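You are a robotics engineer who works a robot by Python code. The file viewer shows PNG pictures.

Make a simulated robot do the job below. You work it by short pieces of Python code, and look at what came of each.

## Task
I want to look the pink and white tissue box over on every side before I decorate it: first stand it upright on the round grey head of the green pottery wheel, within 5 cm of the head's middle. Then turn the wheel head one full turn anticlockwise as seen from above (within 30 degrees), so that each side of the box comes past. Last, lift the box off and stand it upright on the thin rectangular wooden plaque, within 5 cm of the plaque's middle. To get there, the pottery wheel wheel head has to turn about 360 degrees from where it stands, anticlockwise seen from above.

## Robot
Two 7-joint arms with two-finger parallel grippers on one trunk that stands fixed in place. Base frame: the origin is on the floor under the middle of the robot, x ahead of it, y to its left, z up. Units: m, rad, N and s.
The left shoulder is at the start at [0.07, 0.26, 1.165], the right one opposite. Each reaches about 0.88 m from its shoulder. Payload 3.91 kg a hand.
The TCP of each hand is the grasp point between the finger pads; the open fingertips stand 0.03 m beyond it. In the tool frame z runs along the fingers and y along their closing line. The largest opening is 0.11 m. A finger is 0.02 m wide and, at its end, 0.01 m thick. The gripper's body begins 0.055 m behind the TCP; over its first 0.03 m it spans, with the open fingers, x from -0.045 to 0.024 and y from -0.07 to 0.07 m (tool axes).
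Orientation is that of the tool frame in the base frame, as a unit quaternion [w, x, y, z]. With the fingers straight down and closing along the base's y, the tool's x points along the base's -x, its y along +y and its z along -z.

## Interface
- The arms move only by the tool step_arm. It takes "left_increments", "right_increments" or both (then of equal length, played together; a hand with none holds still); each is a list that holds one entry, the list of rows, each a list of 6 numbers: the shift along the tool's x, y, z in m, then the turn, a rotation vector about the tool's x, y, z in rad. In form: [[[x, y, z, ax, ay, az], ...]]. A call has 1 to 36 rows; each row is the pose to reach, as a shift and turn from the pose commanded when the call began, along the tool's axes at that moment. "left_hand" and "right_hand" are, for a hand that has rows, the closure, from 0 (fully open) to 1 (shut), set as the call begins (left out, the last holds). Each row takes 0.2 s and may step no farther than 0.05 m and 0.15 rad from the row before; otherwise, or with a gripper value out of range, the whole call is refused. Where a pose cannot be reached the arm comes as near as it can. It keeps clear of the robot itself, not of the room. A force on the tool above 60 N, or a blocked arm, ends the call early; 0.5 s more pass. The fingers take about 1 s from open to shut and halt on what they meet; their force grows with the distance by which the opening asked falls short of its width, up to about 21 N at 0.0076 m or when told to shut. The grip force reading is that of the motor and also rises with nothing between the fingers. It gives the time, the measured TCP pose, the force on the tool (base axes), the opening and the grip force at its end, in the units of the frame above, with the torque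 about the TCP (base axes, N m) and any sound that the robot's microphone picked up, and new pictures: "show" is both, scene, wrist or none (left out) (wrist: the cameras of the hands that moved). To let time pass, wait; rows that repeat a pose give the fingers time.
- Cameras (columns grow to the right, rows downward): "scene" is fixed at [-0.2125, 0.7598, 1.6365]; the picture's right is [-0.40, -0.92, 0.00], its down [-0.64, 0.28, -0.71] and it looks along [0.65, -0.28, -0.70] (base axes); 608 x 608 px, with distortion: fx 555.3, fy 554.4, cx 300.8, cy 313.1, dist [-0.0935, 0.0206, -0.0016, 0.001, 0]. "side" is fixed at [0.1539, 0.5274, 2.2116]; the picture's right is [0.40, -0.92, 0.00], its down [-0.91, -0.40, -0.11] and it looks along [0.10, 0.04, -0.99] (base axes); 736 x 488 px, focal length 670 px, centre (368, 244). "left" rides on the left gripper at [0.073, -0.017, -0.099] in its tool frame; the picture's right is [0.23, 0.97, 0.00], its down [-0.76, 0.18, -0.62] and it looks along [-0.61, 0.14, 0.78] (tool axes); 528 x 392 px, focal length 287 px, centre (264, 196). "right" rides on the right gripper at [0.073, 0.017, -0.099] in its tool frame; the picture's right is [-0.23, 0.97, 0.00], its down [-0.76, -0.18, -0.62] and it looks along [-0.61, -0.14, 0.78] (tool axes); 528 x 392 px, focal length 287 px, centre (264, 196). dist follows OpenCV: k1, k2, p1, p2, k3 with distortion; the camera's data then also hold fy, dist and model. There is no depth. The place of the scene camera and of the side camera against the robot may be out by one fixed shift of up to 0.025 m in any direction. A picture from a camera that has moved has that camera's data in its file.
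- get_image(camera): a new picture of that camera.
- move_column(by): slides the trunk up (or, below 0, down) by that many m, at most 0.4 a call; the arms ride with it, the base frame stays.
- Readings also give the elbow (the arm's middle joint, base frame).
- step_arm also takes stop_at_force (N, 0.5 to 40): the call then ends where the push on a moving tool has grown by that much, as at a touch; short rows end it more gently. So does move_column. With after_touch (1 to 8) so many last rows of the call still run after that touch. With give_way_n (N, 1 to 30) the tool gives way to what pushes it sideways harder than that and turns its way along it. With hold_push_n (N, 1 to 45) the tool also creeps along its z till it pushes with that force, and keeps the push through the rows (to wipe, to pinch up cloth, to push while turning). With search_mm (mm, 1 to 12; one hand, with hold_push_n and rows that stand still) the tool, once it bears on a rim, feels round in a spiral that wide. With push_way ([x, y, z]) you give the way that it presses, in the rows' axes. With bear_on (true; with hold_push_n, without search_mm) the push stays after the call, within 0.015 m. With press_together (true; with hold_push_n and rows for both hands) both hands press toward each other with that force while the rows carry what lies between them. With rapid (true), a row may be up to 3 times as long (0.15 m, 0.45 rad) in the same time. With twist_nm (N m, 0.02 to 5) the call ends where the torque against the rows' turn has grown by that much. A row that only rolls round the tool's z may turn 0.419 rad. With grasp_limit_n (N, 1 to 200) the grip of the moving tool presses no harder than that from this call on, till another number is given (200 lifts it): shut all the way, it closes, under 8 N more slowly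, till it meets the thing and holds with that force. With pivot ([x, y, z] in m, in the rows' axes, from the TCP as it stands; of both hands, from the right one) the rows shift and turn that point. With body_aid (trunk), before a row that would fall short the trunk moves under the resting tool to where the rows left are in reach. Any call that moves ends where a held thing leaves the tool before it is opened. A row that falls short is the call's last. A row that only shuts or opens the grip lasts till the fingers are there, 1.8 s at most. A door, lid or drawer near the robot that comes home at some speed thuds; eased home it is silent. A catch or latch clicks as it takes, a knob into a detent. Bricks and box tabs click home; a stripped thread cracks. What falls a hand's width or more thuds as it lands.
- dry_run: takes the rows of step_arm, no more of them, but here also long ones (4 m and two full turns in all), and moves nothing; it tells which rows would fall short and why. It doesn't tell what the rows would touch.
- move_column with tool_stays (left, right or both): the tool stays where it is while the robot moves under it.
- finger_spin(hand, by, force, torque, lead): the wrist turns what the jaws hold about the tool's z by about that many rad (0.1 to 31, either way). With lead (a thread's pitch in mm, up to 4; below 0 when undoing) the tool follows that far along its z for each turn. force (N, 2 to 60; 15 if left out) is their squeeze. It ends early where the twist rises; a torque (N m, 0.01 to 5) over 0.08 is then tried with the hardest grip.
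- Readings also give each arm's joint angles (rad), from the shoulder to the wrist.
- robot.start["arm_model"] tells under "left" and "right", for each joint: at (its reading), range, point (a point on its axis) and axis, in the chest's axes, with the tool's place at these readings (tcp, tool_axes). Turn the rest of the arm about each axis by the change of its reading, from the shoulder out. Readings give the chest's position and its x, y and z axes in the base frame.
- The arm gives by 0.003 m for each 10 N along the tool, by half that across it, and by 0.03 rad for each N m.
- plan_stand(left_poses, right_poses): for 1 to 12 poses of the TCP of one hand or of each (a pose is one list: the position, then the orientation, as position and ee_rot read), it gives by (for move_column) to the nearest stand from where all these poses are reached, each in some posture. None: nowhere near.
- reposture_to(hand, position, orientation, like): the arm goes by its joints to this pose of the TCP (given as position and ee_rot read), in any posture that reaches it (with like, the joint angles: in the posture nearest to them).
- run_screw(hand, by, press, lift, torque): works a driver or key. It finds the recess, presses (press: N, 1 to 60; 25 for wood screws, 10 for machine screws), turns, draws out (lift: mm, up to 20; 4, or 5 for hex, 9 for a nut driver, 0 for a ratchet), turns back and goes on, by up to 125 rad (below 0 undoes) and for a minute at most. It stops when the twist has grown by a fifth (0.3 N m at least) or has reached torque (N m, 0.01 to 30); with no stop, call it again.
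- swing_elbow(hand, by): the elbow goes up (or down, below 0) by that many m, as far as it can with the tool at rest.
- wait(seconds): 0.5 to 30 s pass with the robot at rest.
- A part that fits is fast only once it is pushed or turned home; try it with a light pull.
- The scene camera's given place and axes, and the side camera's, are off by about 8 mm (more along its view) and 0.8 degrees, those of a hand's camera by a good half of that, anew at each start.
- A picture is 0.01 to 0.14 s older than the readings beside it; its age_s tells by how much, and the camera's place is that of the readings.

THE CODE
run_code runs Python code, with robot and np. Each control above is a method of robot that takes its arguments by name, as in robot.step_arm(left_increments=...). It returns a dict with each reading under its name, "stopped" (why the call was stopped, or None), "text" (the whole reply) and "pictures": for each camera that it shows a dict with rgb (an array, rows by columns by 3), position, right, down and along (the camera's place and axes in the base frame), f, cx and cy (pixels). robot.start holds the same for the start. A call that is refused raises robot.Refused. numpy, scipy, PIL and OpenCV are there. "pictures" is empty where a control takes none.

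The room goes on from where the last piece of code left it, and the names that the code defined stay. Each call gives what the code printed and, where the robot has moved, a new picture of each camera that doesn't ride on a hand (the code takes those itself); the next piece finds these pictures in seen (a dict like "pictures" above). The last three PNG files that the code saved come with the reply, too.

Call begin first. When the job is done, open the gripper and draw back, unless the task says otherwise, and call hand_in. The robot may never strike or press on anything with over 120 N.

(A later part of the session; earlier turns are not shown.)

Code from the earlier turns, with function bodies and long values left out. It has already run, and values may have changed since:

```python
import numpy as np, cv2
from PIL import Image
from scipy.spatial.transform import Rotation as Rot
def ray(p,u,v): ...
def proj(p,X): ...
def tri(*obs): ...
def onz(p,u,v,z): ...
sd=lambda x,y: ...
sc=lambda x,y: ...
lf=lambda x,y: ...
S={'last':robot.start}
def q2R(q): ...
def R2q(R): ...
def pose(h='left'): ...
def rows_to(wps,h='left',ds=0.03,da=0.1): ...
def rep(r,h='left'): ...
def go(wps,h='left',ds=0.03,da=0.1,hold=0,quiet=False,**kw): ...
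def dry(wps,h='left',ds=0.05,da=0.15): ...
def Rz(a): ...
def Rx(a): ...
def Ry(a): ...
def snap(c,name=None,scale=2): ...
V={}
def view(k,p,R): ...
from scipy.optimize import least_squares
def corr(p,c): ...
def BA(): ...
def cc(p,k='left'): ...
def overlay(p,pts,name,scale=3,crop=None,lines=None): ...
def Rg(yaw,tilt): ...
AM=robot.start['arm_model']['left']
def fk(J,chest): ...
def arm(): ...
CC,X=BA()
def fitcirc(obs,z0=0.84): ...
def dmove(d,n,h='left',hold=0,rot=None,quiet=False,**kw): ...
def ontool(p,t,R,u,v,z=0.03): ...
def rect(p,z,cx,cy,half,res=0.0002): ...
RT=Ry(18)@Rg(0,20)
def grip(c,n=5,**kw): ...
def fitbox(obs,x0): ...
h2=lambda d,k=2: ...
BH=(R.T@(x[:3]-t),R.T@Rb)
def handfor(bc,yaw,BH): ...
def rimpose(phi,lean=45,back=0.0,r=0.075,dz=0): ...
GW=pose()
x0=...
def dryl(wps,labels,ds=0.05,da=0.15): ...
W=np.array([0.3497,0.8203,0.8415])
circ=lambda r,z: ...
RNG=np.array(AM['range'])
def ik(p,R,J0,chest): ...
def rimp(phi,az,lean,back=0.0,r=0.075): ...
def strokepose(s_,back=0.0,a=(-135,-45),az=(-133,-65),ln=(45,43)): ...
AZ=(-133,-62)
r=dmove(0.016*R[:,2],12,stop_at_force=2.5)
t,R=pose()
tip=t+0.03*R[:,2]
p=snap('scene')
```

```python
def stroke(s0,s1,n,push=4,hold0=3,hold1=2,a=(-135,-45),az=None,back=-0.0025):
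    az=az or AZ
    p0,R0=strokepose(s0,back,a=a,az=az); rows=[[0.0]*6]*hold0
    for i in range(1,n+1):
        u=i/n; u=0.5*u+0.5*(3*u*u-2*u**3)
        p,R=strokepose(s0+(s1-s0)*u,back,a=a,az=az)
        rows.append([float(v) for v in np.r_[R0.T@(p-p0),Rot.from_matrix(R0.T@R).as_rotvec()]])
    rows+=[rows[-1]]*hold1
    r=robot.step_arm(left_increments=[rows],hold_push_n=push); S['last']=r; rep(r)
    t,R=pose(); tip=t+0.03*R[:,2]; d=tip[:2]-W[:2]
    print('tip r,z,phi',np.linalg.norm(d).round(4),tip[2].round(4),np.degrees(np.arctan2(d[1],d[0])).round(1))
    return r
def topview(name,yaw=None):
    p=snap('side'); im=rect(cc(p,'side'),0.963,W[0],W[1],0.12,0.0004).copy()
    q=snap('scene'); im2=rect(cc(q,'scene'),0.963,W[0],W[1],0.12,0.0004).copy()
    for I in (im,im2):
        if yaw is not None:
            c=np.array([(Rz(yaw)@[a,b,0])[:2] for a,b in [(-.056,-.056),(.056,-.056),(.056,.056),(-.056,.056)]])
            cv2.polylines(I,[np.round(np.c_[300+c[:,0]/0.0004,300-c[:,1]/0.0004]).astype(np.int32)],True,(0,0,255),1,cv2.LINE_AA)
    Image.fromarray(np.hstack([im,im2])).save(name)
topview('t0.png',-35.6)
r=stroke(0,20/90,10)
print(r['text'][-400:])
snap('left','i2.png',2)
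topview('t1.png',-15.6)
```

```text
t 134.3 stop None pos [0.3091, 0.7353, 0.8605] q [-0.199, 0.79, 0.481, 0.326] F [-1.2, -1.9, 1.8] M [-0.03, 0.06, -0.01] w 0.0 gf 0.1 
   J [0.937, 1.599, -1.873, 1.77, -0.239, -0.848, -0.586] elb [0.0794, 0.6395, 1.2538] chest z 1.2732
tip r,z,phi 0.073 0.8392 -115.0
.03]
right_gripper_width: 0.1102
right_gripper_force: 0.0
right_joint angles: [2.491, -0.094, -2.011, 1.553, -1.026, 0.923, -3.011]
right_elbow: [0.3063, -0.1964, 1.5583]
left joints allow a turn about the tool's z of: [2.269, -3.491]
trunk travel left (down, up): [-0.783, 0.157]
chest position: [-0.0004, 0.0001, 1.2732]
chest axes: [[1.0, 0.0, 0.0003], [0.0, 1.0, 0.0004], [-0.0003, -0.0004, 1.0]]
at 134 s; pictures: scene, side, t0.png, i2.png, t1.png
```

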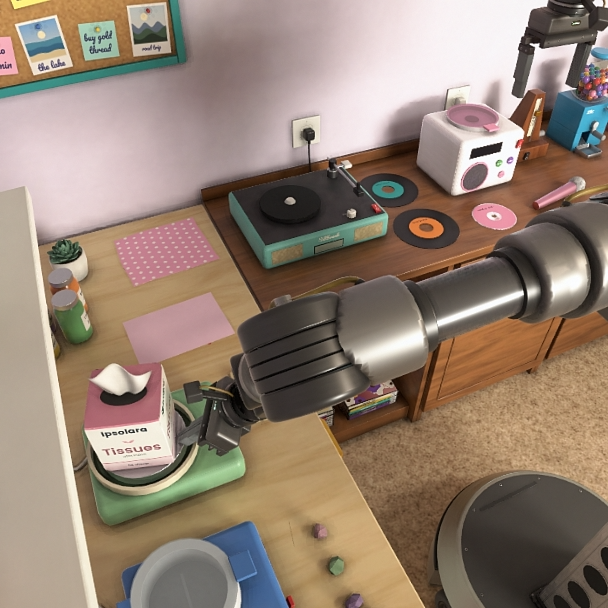

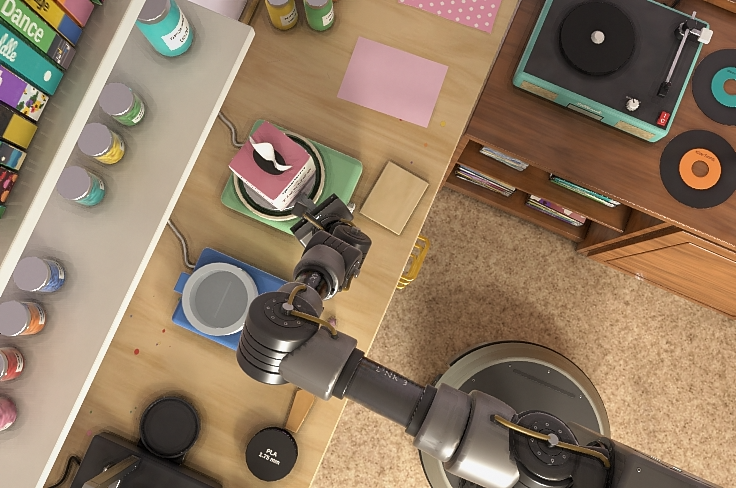

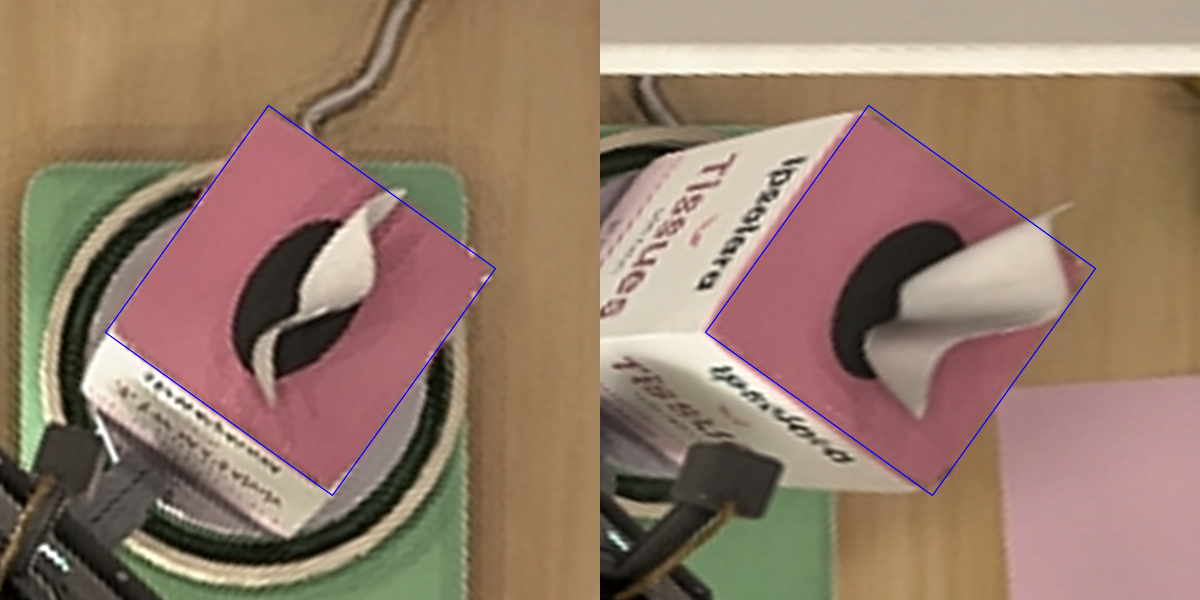

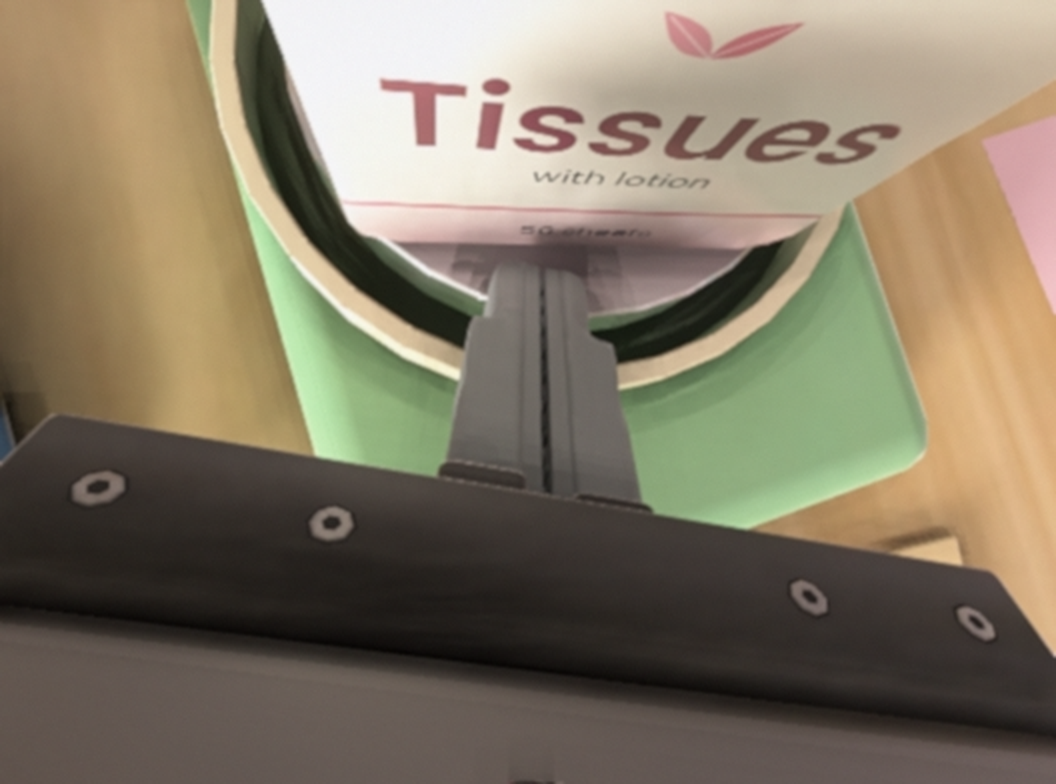

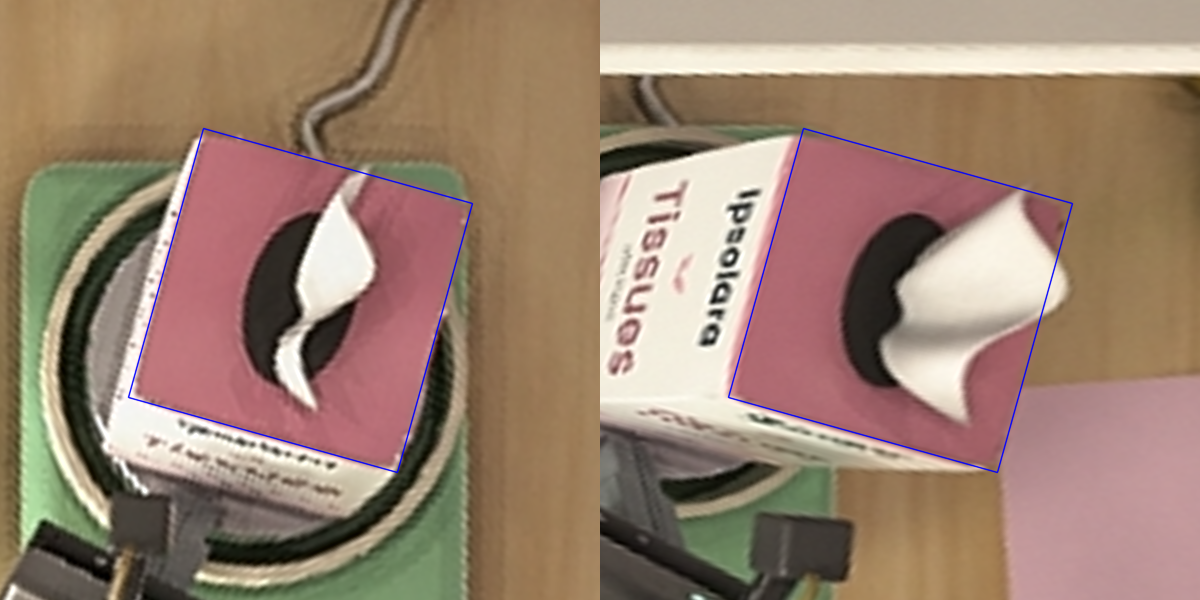

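```python
r=stroke(20/90,1,26,hold0=1)
snap('left','i2.png',2)
topview('t1.png',54.4)
print(arm())
```

```text
t 140.3 stop None pos [0.4133, 0.7502, 0.8623] q [-0.314, 0.48, 0.798, 0.188] F [2.4, -1.5, 1.9] M [-0.04, -0.03, 0.02] w 0.0 gf 0.0 
   J [1.138, 0.942, -1.581, 0.705, -1.37, -0.611, 0.337] elb [0.2956, 0.5487, 1.1715] chest z 1.2732
tip r,z,phi 0.075 0.8403 -44.0
[[0.07   0.1877 1.2733]
 [0.07   0.2601 1.2733]
 [0.1306 0.3519 1.2453]
 [0.2947 0.5479 1.1693]
 [0.4922 0.6325 1.0766]
 [0.4735 0.6366 1.0014]
 [0.4559 0.6696 0.9611]
 [0.4128 0.7508 0.8622]]
at 140 s; pictures: scene, side, i2.png, t1.png
```

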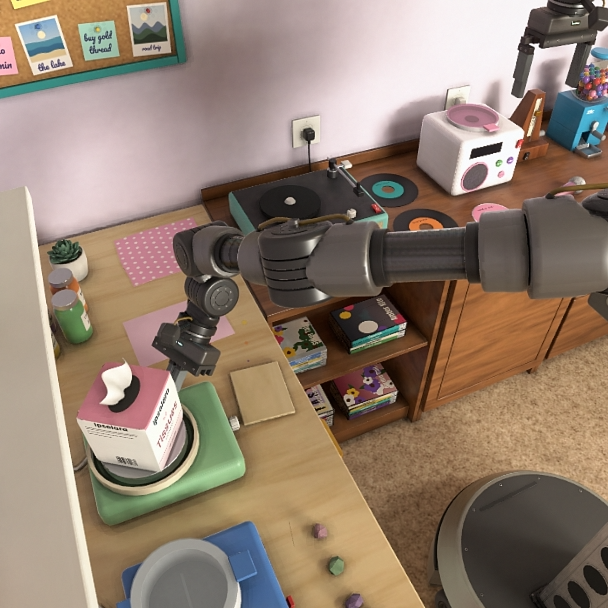

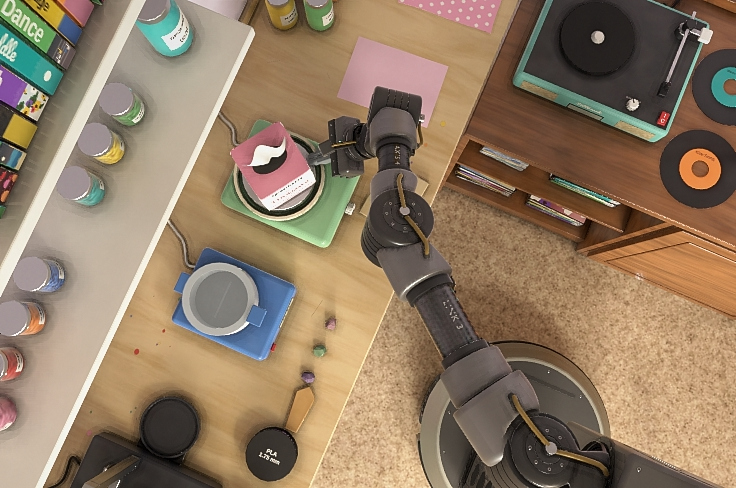

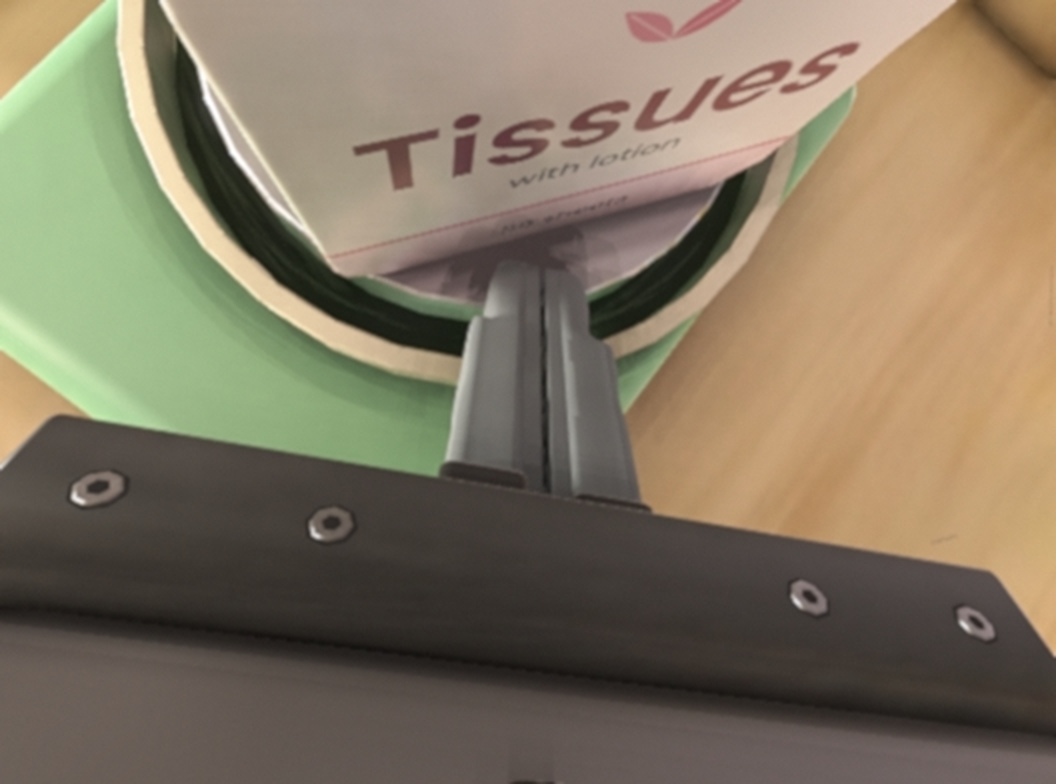

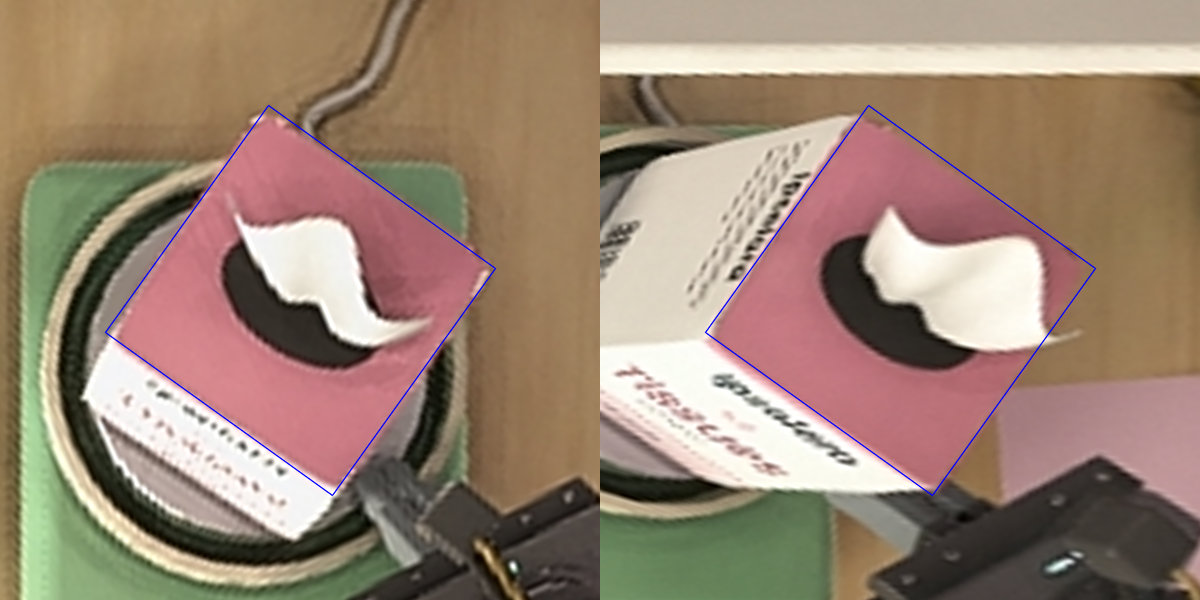

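```python
def reset_finger():
    t,R=pose()
    dmove(-0.010*R[:,2],4,quiet=True)
    wps=[strokepose(1,0.04,az=AZ)]+[strokepose(s_,0.04,az=AZ) for s_ in np.linspace(1,0,16)[1:]]+[strokepose(0,0.010,az=AZ)]
    r=go(wps,ds=0.018,da=0.1,hold=1)
    if r['stopped']: return False
    t,R=pose(); e=np.linalg.norm(t-wps[-1][0]); print('pose err',e)
    if e>0.0015: go([wps[-1]],hold=1,quiet=True)
    t,R=pose()
    r=dmove(0.017*R[:,2],12,stop_at_force=2.5)
    t,R=pose(); tip=t+0.03*R[:,2]; d=tip[:2]-W[:2]
    print('tip r,z,phi',np.linalg.norm(d).round(4),tip[2].round(4),np.degrees(np.arctan2(d[1],d[0])).round(1))
    return True
reset_finger()
snap('left','i2.png',2)
topview('t1.png',54.4)
dry([strokepose(s_,-0.002,az=AZ) for s_ in np.linspace(0,1,19)[1:]]+[strokepose(1,0.04,az=AZ)],ds=0.05,da=0.18)
```

```text
t 145.9 stop None pos [0.2776, 0.7424, 0.8702] q [-0.158, 0.846, 0.369, 0.351] F [1.0, -0.4, -0.1] M [0.0, 0.0, 0.01] w 0.0 gf 0.1 
   J [1.117, 1.733, -2.203, 1.789, 0.169, -0.627, -1.049] elb [0.0318, 0.6374, 1.2708] chest z 1.2724
pose err 0.0042077064291393025
t 148.9 stop stopped in row 10 (left hand): the force on the tool changed by as much as was asked; the commanded pose now lies on the row's line, as far along as the tool got pos [0.283, 0.7542, 0.8611] q [-0.151, 0.848, 0.368, 0.351] F [0.5, 0.5, -0.8] M [-0.01, 0.01, 0.0] w 0.0 gf 0.0 
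   J [1.084, 1.686, -2.211, 1.709, 0.197, -0.572, -1.011] elb [0.0457, 0.641, 1.2682] chest z 1.277
tip r,z,phi 0.0727 0.8399 -135.8
every row is in reach
at 149 s; pictures: scene, side, i2.png, t1.png
```

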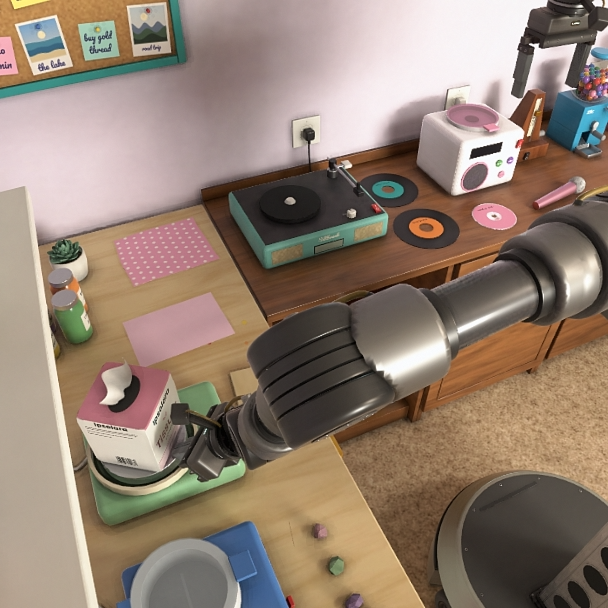

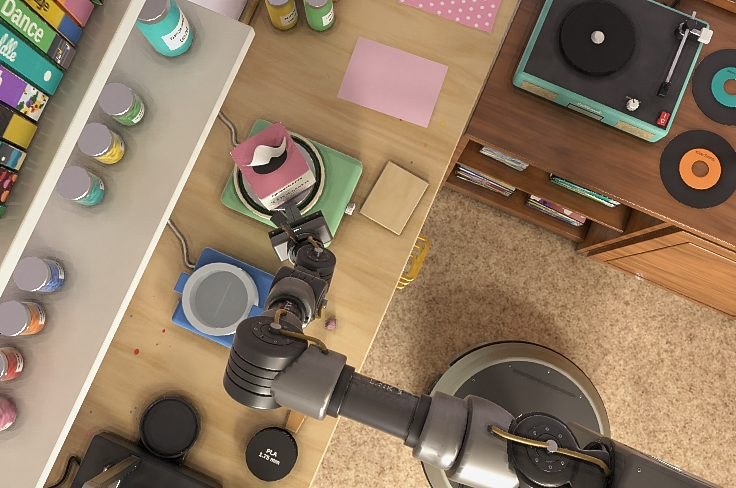

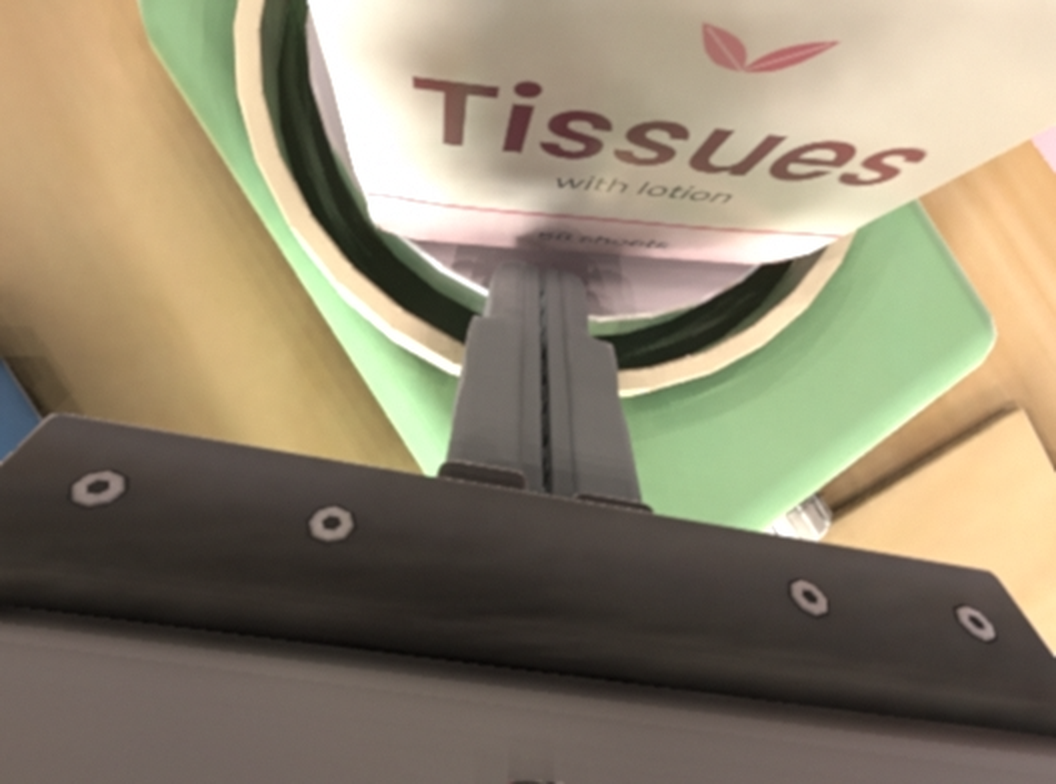

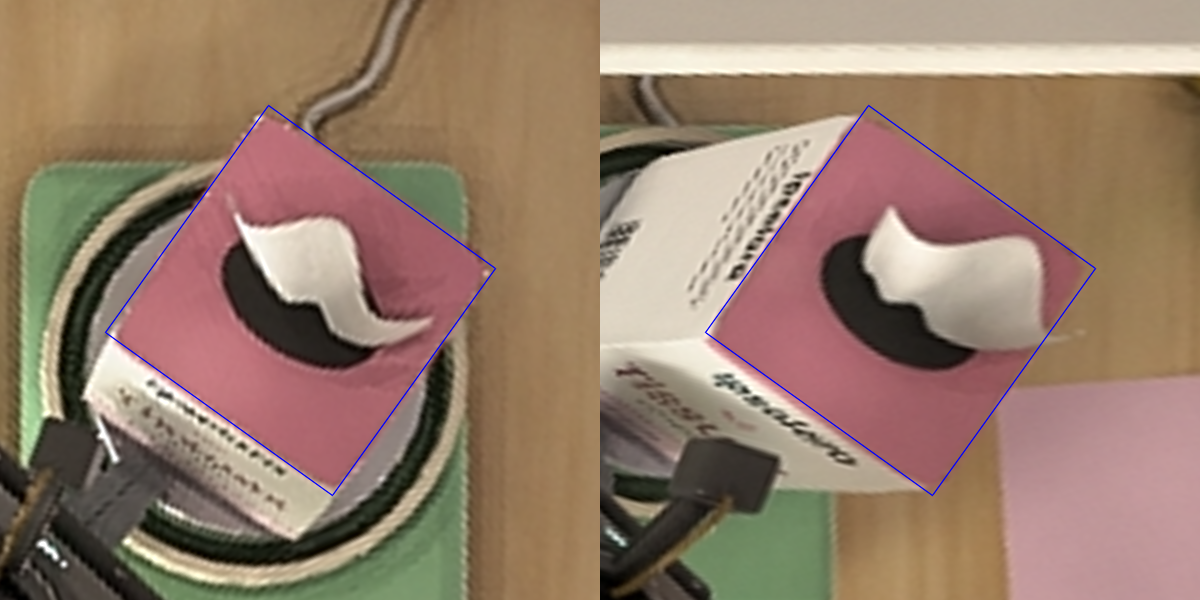

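```python
r=stroke(0,0.985,31)
snap('left','i2.png',2)
topview('t1.png',144.4)
```

```text
t 156.3 stop None pos [0.4112, 0.7499, 0.8632] q [-0.311, 0.487, 0.794, 0.189] F [2.6, -2.8, 1.8] M [-0.04, -0.02, 0.03] w 0.0 gf 0.1 
   J [1.216, 0.941, -1.819, 0.771, -1.332, -0.468, 0.426] elb [0.3003, 0.5481, 1.1834] chest z 1.276
tip r,z,phi 0.0739 0.8411 -45.1
at 156 s; pictures: scene, side, i2.png, t1.png
```

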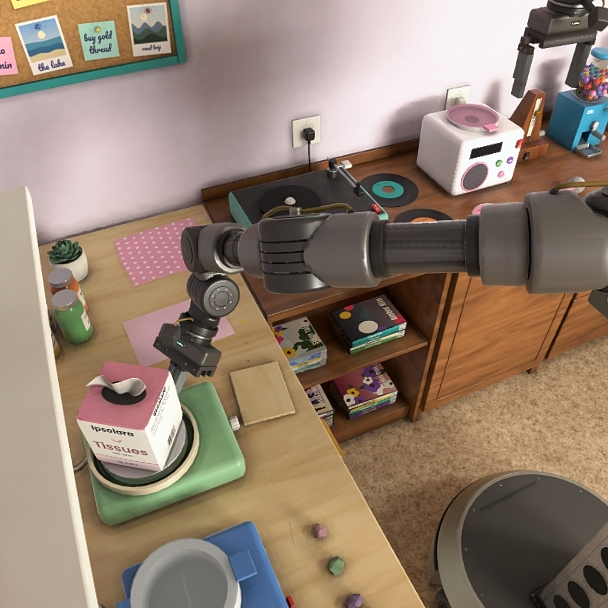

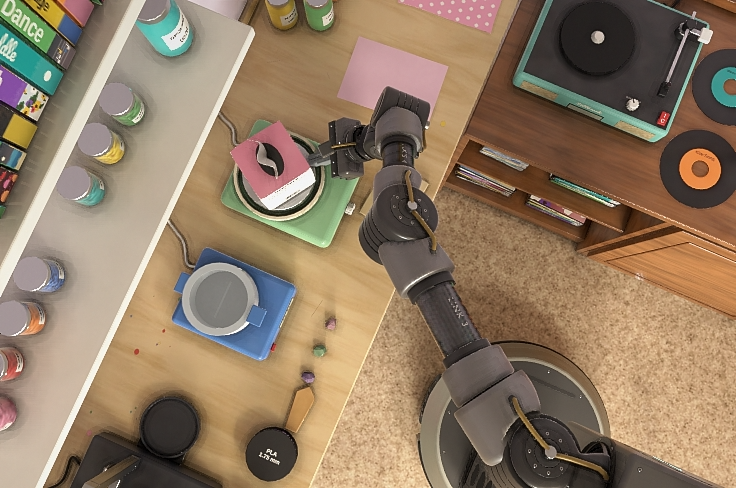

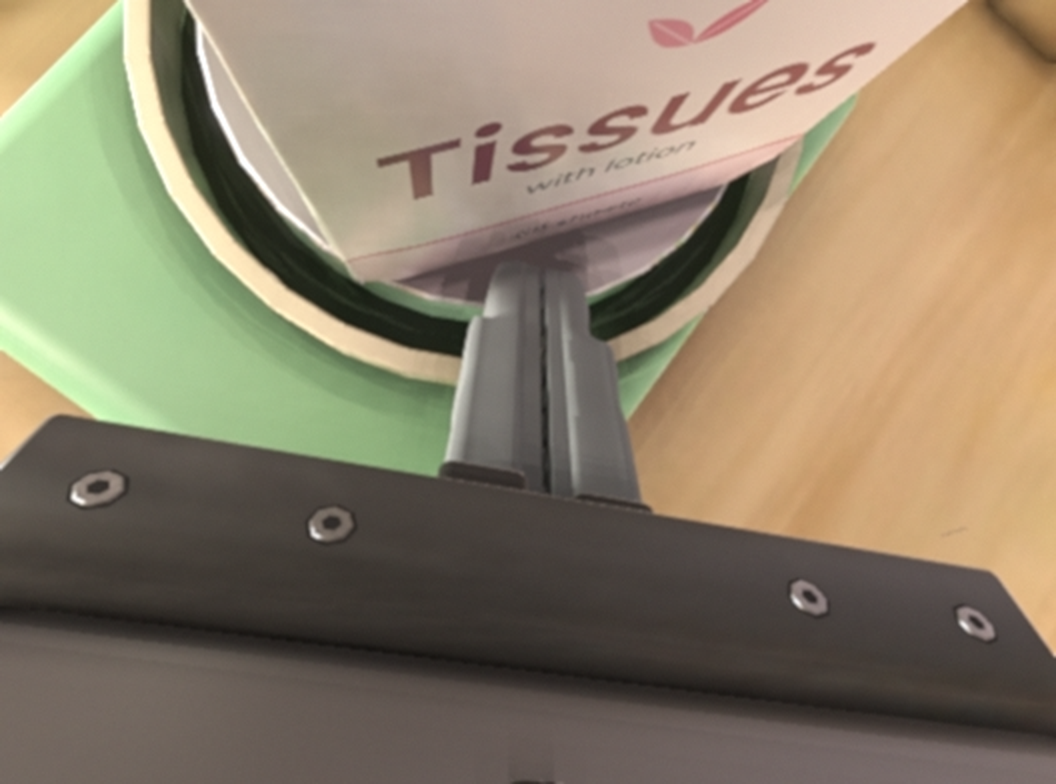

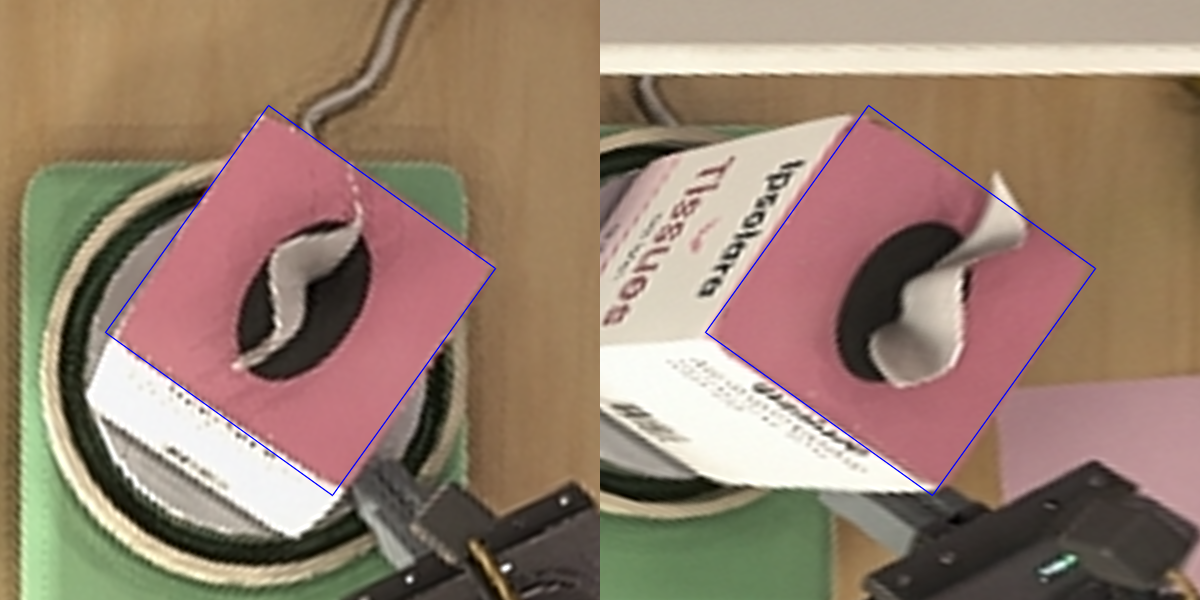

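```python
ok=reset_finger()
snap('left','i1.png',2)
t,R=pose(); tip=t+0.03*R[:,2]
if ok and 0.069<np.linalg.norm(tip[:2]-W[:2])<0.078:
    r=stroke(0,0.975,31)
snap('left','i2.png',2)
topview('t1.png',234.4)
```

```text
t 162.2 stop None pos [0.2777, 0.7433, 0.8697] q [-0.151, 0.846, 0.37, 0.353] F [-0.5, -0.5, -0.4] M [0.03, 0.0, -0.01] w 0.0 gf 0.2 
   J [1.131, 1.714, -2.246, 1.763, 0.204, -0.607, -1.04] elb [0.0364, 0.6383, 1.2752] chest z 1.2794
pose err 0.0032981053340528717
t 165.4 stop stopped in row 10 (left hand): the force on the tool changed by as much as was asked; the commanded pose now lies on the row's line, as far along as the tool got pos [0.2828, 0.7564, 0.8613] q [-0.154, 0.847, 0.37, 0.349] F [-0.5, -0.8, 0.8] M [0.02, -0.03, -0.02] w 0.0 gf 0.1 
   J [1.121, 1.679, -2.25, 1.7, 0.195, -0.576, -1.009] elb [0.0437, 0.6372, 1.2725] chest z 1.2794
tip r,z,phi 0.0714 0.84 -137.4
t 173.0 stop None pos [0.4093, 0.7479, 0.8627] q [-0.311, 0.494, 0.789, 0.192] F [2.5, -3.6, 1.2] M [-0.08, -0.01, 0.04] w 0.0 gf 0.1 
   J [1.222, 0.946, -1.854, 0.801, -1.316, -0.459, 0.442] elb [0.2993, 0.5513, 1.1869] chest z 1.28
tip r,z,phi 0.0741 0.8407 -46.9
at 173 s; pictures: scene, side, i1.png, i2.png, t1.png
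```

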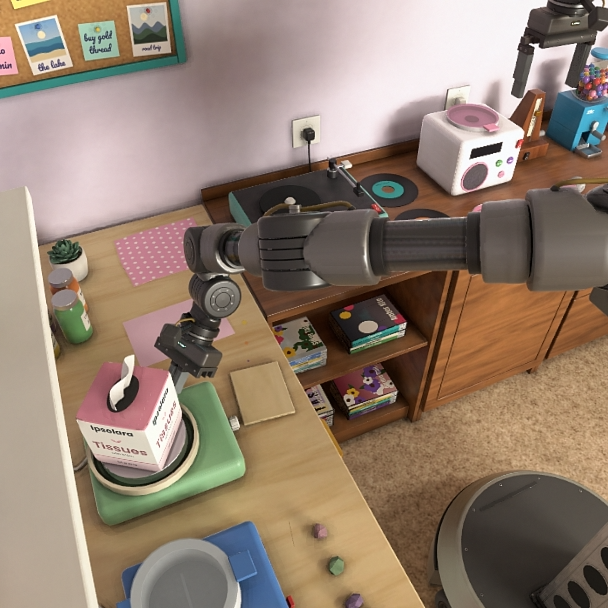

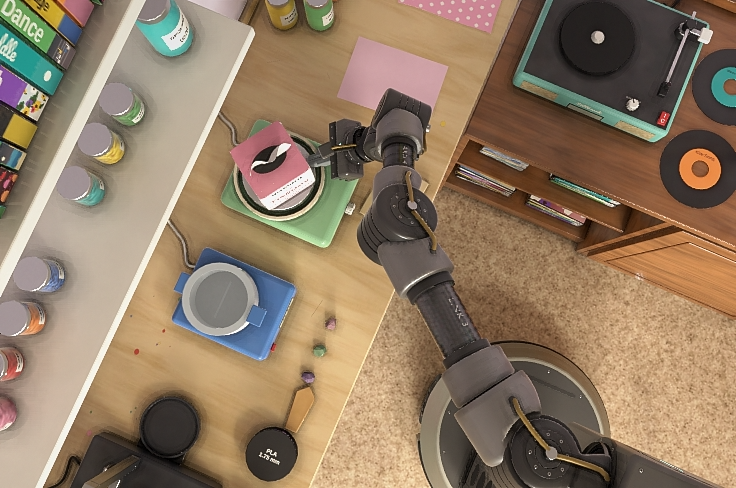

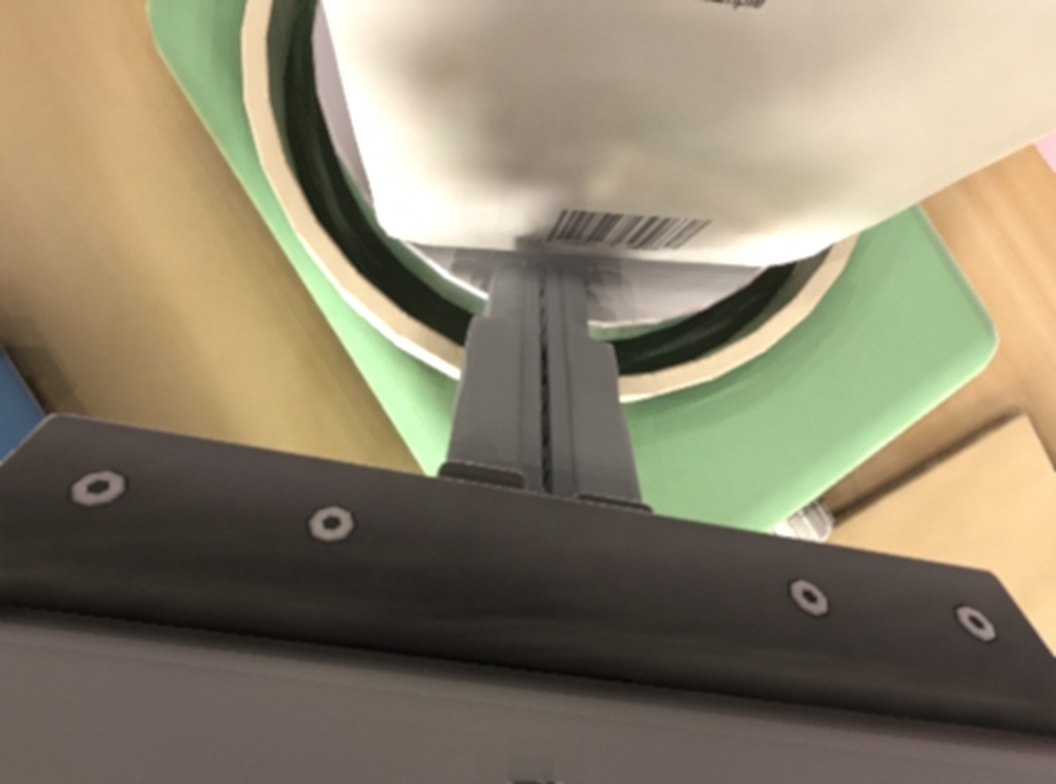

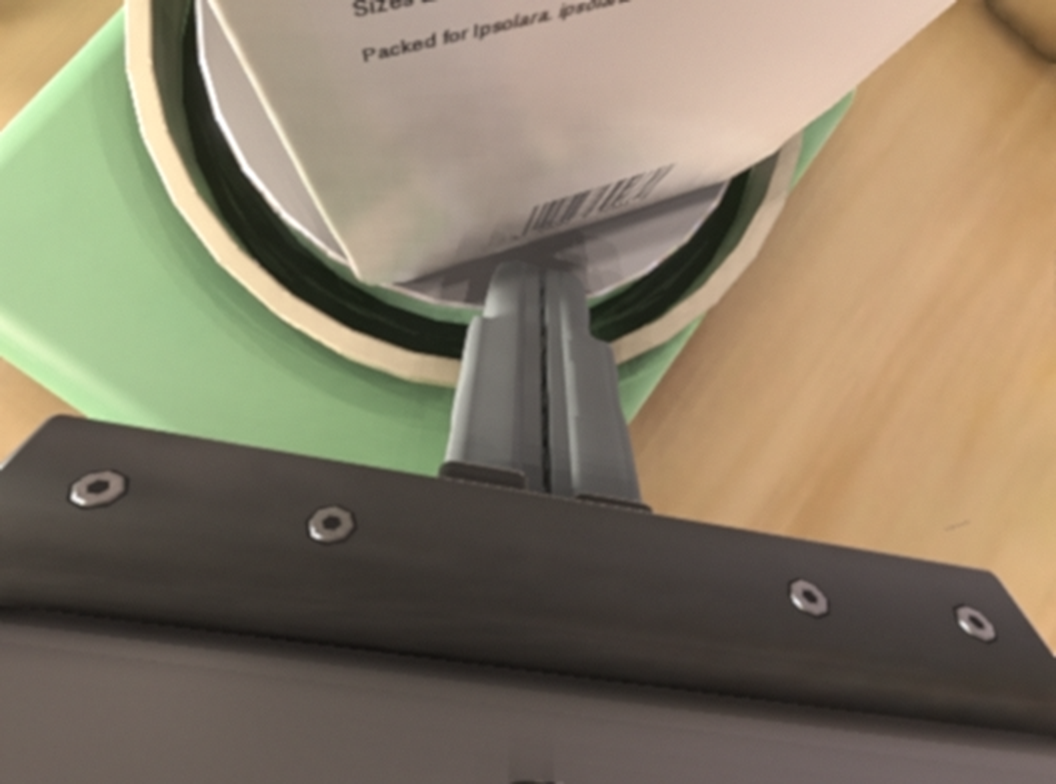

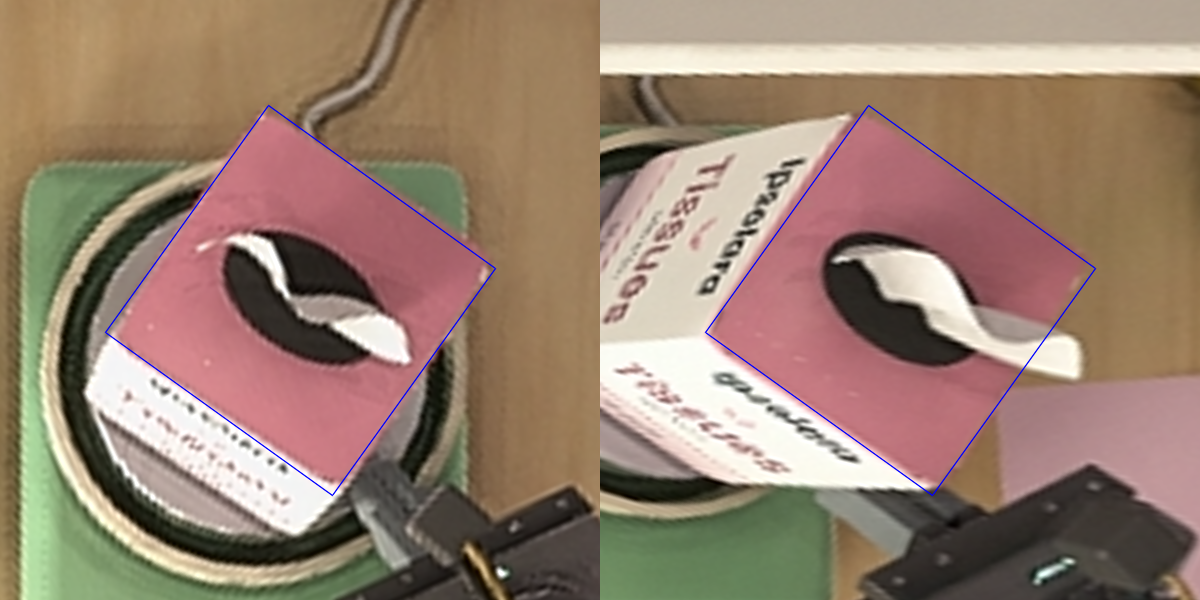

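```python
ok=reset_finger()
t,R=pose(); tip=t+0.03*R[:,2]
if ok and 0.069<np.linalg.norm(tip[:2]-W[:2])<0.078:
    r=stroke(0,0.96,31)
snap('left','i2.png',2)
t,R=pose()
dmove(-0.010*R[:,2],4,quiet=True)
go([strokepose(0.96,0.045,az=AZ)],ds=0.012,hold=1)
S['last']=robot.wait(seconds=2)
topview('t1.png',324.4)
```

```text
t 178.8 stop None pos [0.2777, 0.7468, 0.8677] q [-0.153, 0.845, 0.372, 0.351] F [0.6, 0.3, 0.3] M [0.03, 0.01, 0.01] w 0.0 gf 0.1 
   J [1.14, 1.698, -2.274, 1.744, 0.215, -0.606, -1.026] elb [0.0413, 0.6376, 1.2768] chest z 1.2841
pose err 0.002120445525901681
t 182.4 stop stopped in row 12 (left hand): the force on the tool changed by as much as was asked; the commanded pose now lies on the row's line, as far along as the tool got pos [0.2833, 0.754, 0.8618] q [-0.154, 0.849, 0.368, 0.348] F [-0.2, 0.0, 0.4] M [-0.03, 0.01, 0.03] w 0.0 gf 0.0 
   J [1.114, 1.653, -2.272, 1.682, 0.216, -0.581, -0.997] elb [0.0531, 0.6378, 1.2753] chest z 1.2873
tip r,z,phi 0.0727 0.8405 -135.7
t 189.8 stop None pos [0.4093, 0.7469, 0.8615] q [-0.31, 0.499, 0.784, 0.2] F [3.0, -2.1, 2.3] M [-0.04, -0.01, -0.02] w 0.0 gf 0.1 
   J [1.203, 0.948, -1.855, 0.819, -1.29, -0.475, 0.449] elb [0.2973, 0.5525, 1.1915] chest z 1.2874
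tip r,z,phi 0.0748 0.8397 -47.0
t 192.5 stop None pos [0.4215, 0.7174, 0.8965] q [-0.311, 0.498, 0.786, 0.195] F [0.2, 0.3, 0.9] M [-0.01, 0.0, -0.06] w 0.0 gf 0.0 
   J [1.299, 0.953, -1.873, 0.949, -1.435, -0.489, 0.572] elb [0.2993, 0.5506, 1.2149] chest z 1.2889
at 194 s; pictures: scene, side, i2.png, t1.png
```

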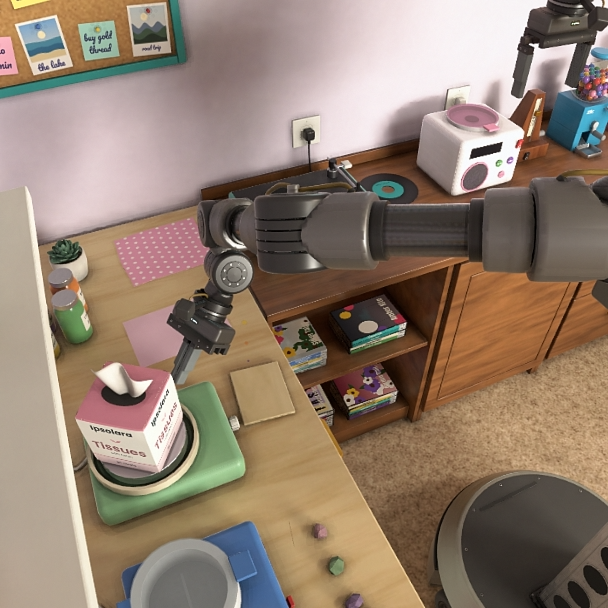

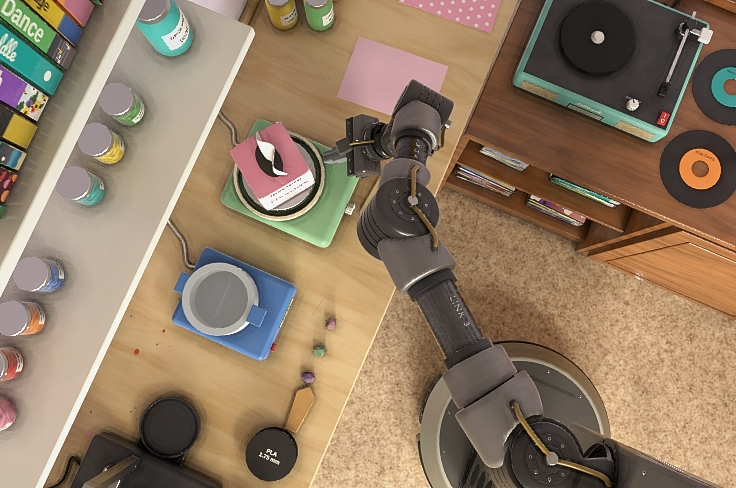

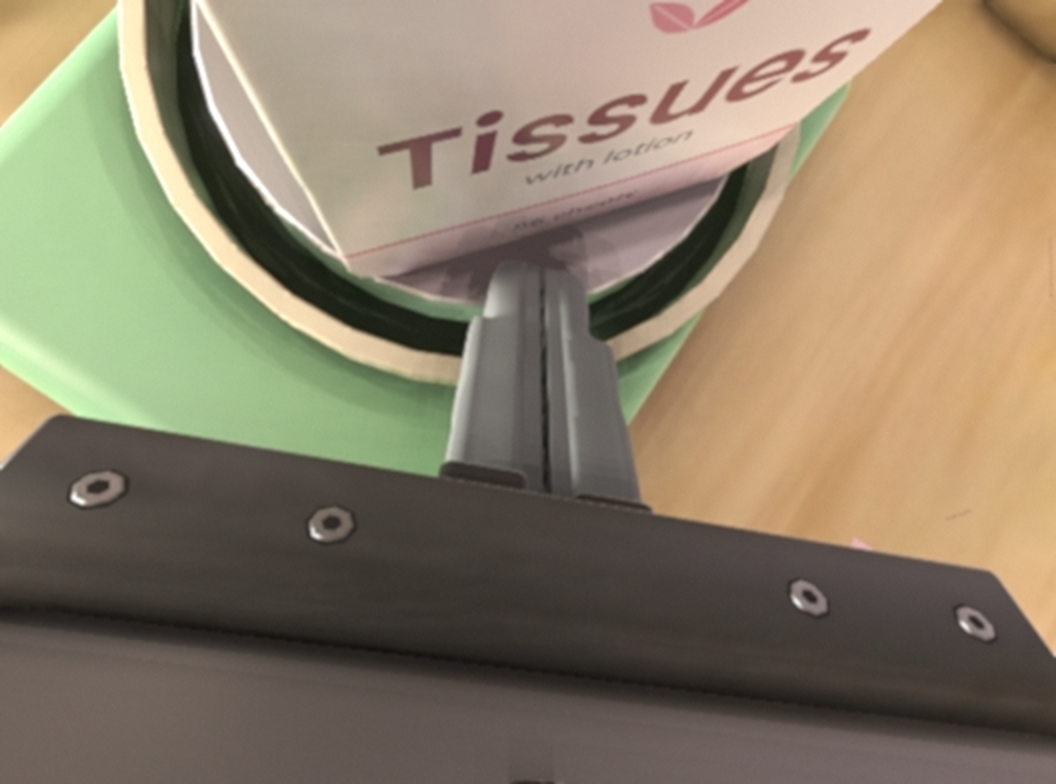

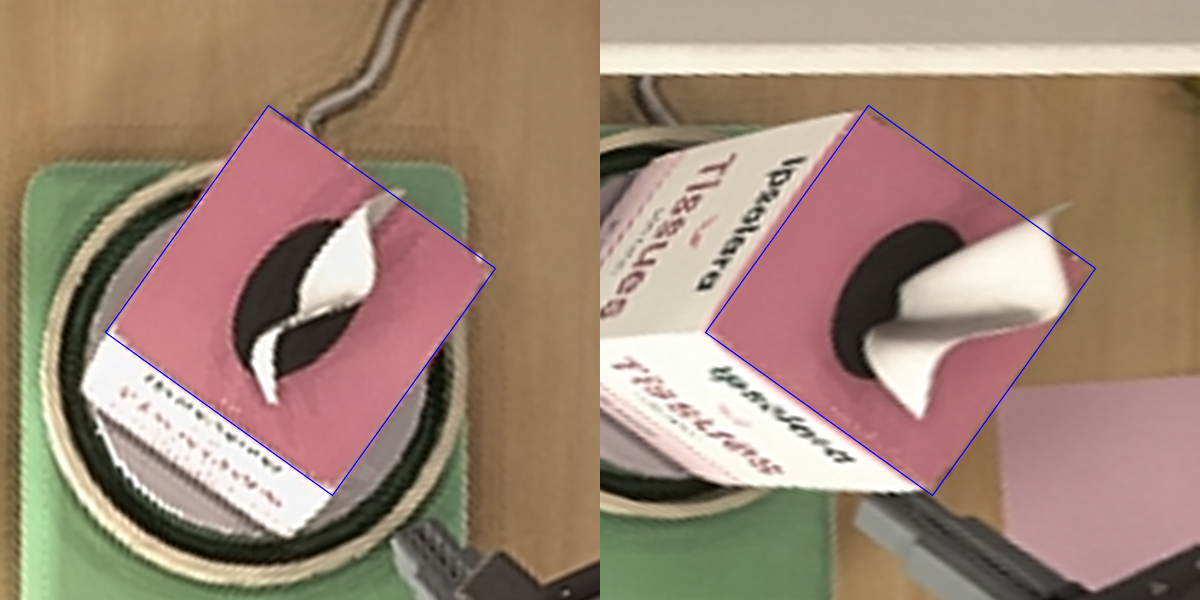

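```python
PLc=np.mean([X['PL%d'%i] for i in (1,2,3,4)],0); print('plaque',PLc)
tG,RGW=GW; RGr=Rz(-35.6)@RT   # as at the first grasp
tGr=np.array([*x0[:2],0.8415])+Rz(-35.6)@(np.array([0.2660,0.5870,0.926])-np.array([0.2545,0.590,0.7628]))
print(tG,tGr)
RGr=RGW; tGr=tG+np.array([0,0,0.0005])
via=[([0.41,0.68,0.97],Rg(10,40)),([0.37,0.70,1.06],Rg(-20,32)),(tGr-0.075*RGr[:,2],RGr)]
rest=[(tGr,RGr),handfor([*W[:2],0.87],-35,BH),handfor([0.40,0.66,0.87],-15,BH),handfor([0.417,0.581,0.87],-5,BH),handfor([0.417,0.581,0.768],-5,BH)]
dryl(via+rest,range(8),ds=0.03,da=0.15)
ims=[]
for k in 'dm':
    im=rect(cc(V[k]),0.787,0.39,0.61,0.1,0.0004).copy()
    c=np.array([(Rz(-5)@[a,b,0])[:2] for a,b in [(-.0565,-.0565),(.0565,-.0565),(.0565,.0565),(-.0565,.0565)]])+[0.417-0.39,0.581-0.61]
    cv2.polylines(im,[np.round(np.c_[250+c[:,0]/0.0004,250-c[:,1]/0.0004]).astype(np.int32)],True,(0,0,255),1,cv2.LINE_AA); ims.append(im)
Image.fromarray(np.hstack(ims)).save('rect.png')
```

```text
plaque [0.4126 0.5846 0.7667]
[0.3529 0.8116 1.005 ] [0.3575 0.8101 1.0047]
{0: 3, 1: 7, 2: 11, 3: 14, 4: 15, 5: 21, 6: 24, 7: 28}
left hand would fall short: row 7, 8, 9, 10, 11 (row 7: joint 3, 5 at its end (1 is at the shoulder); short by 0.018 m and 0.087 rad; another posture of the arm reaches the last pose; with body_aid the robot looks for a place from which the rows are in reach)
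at 194 s; pictures: scene, side, rect.png
```

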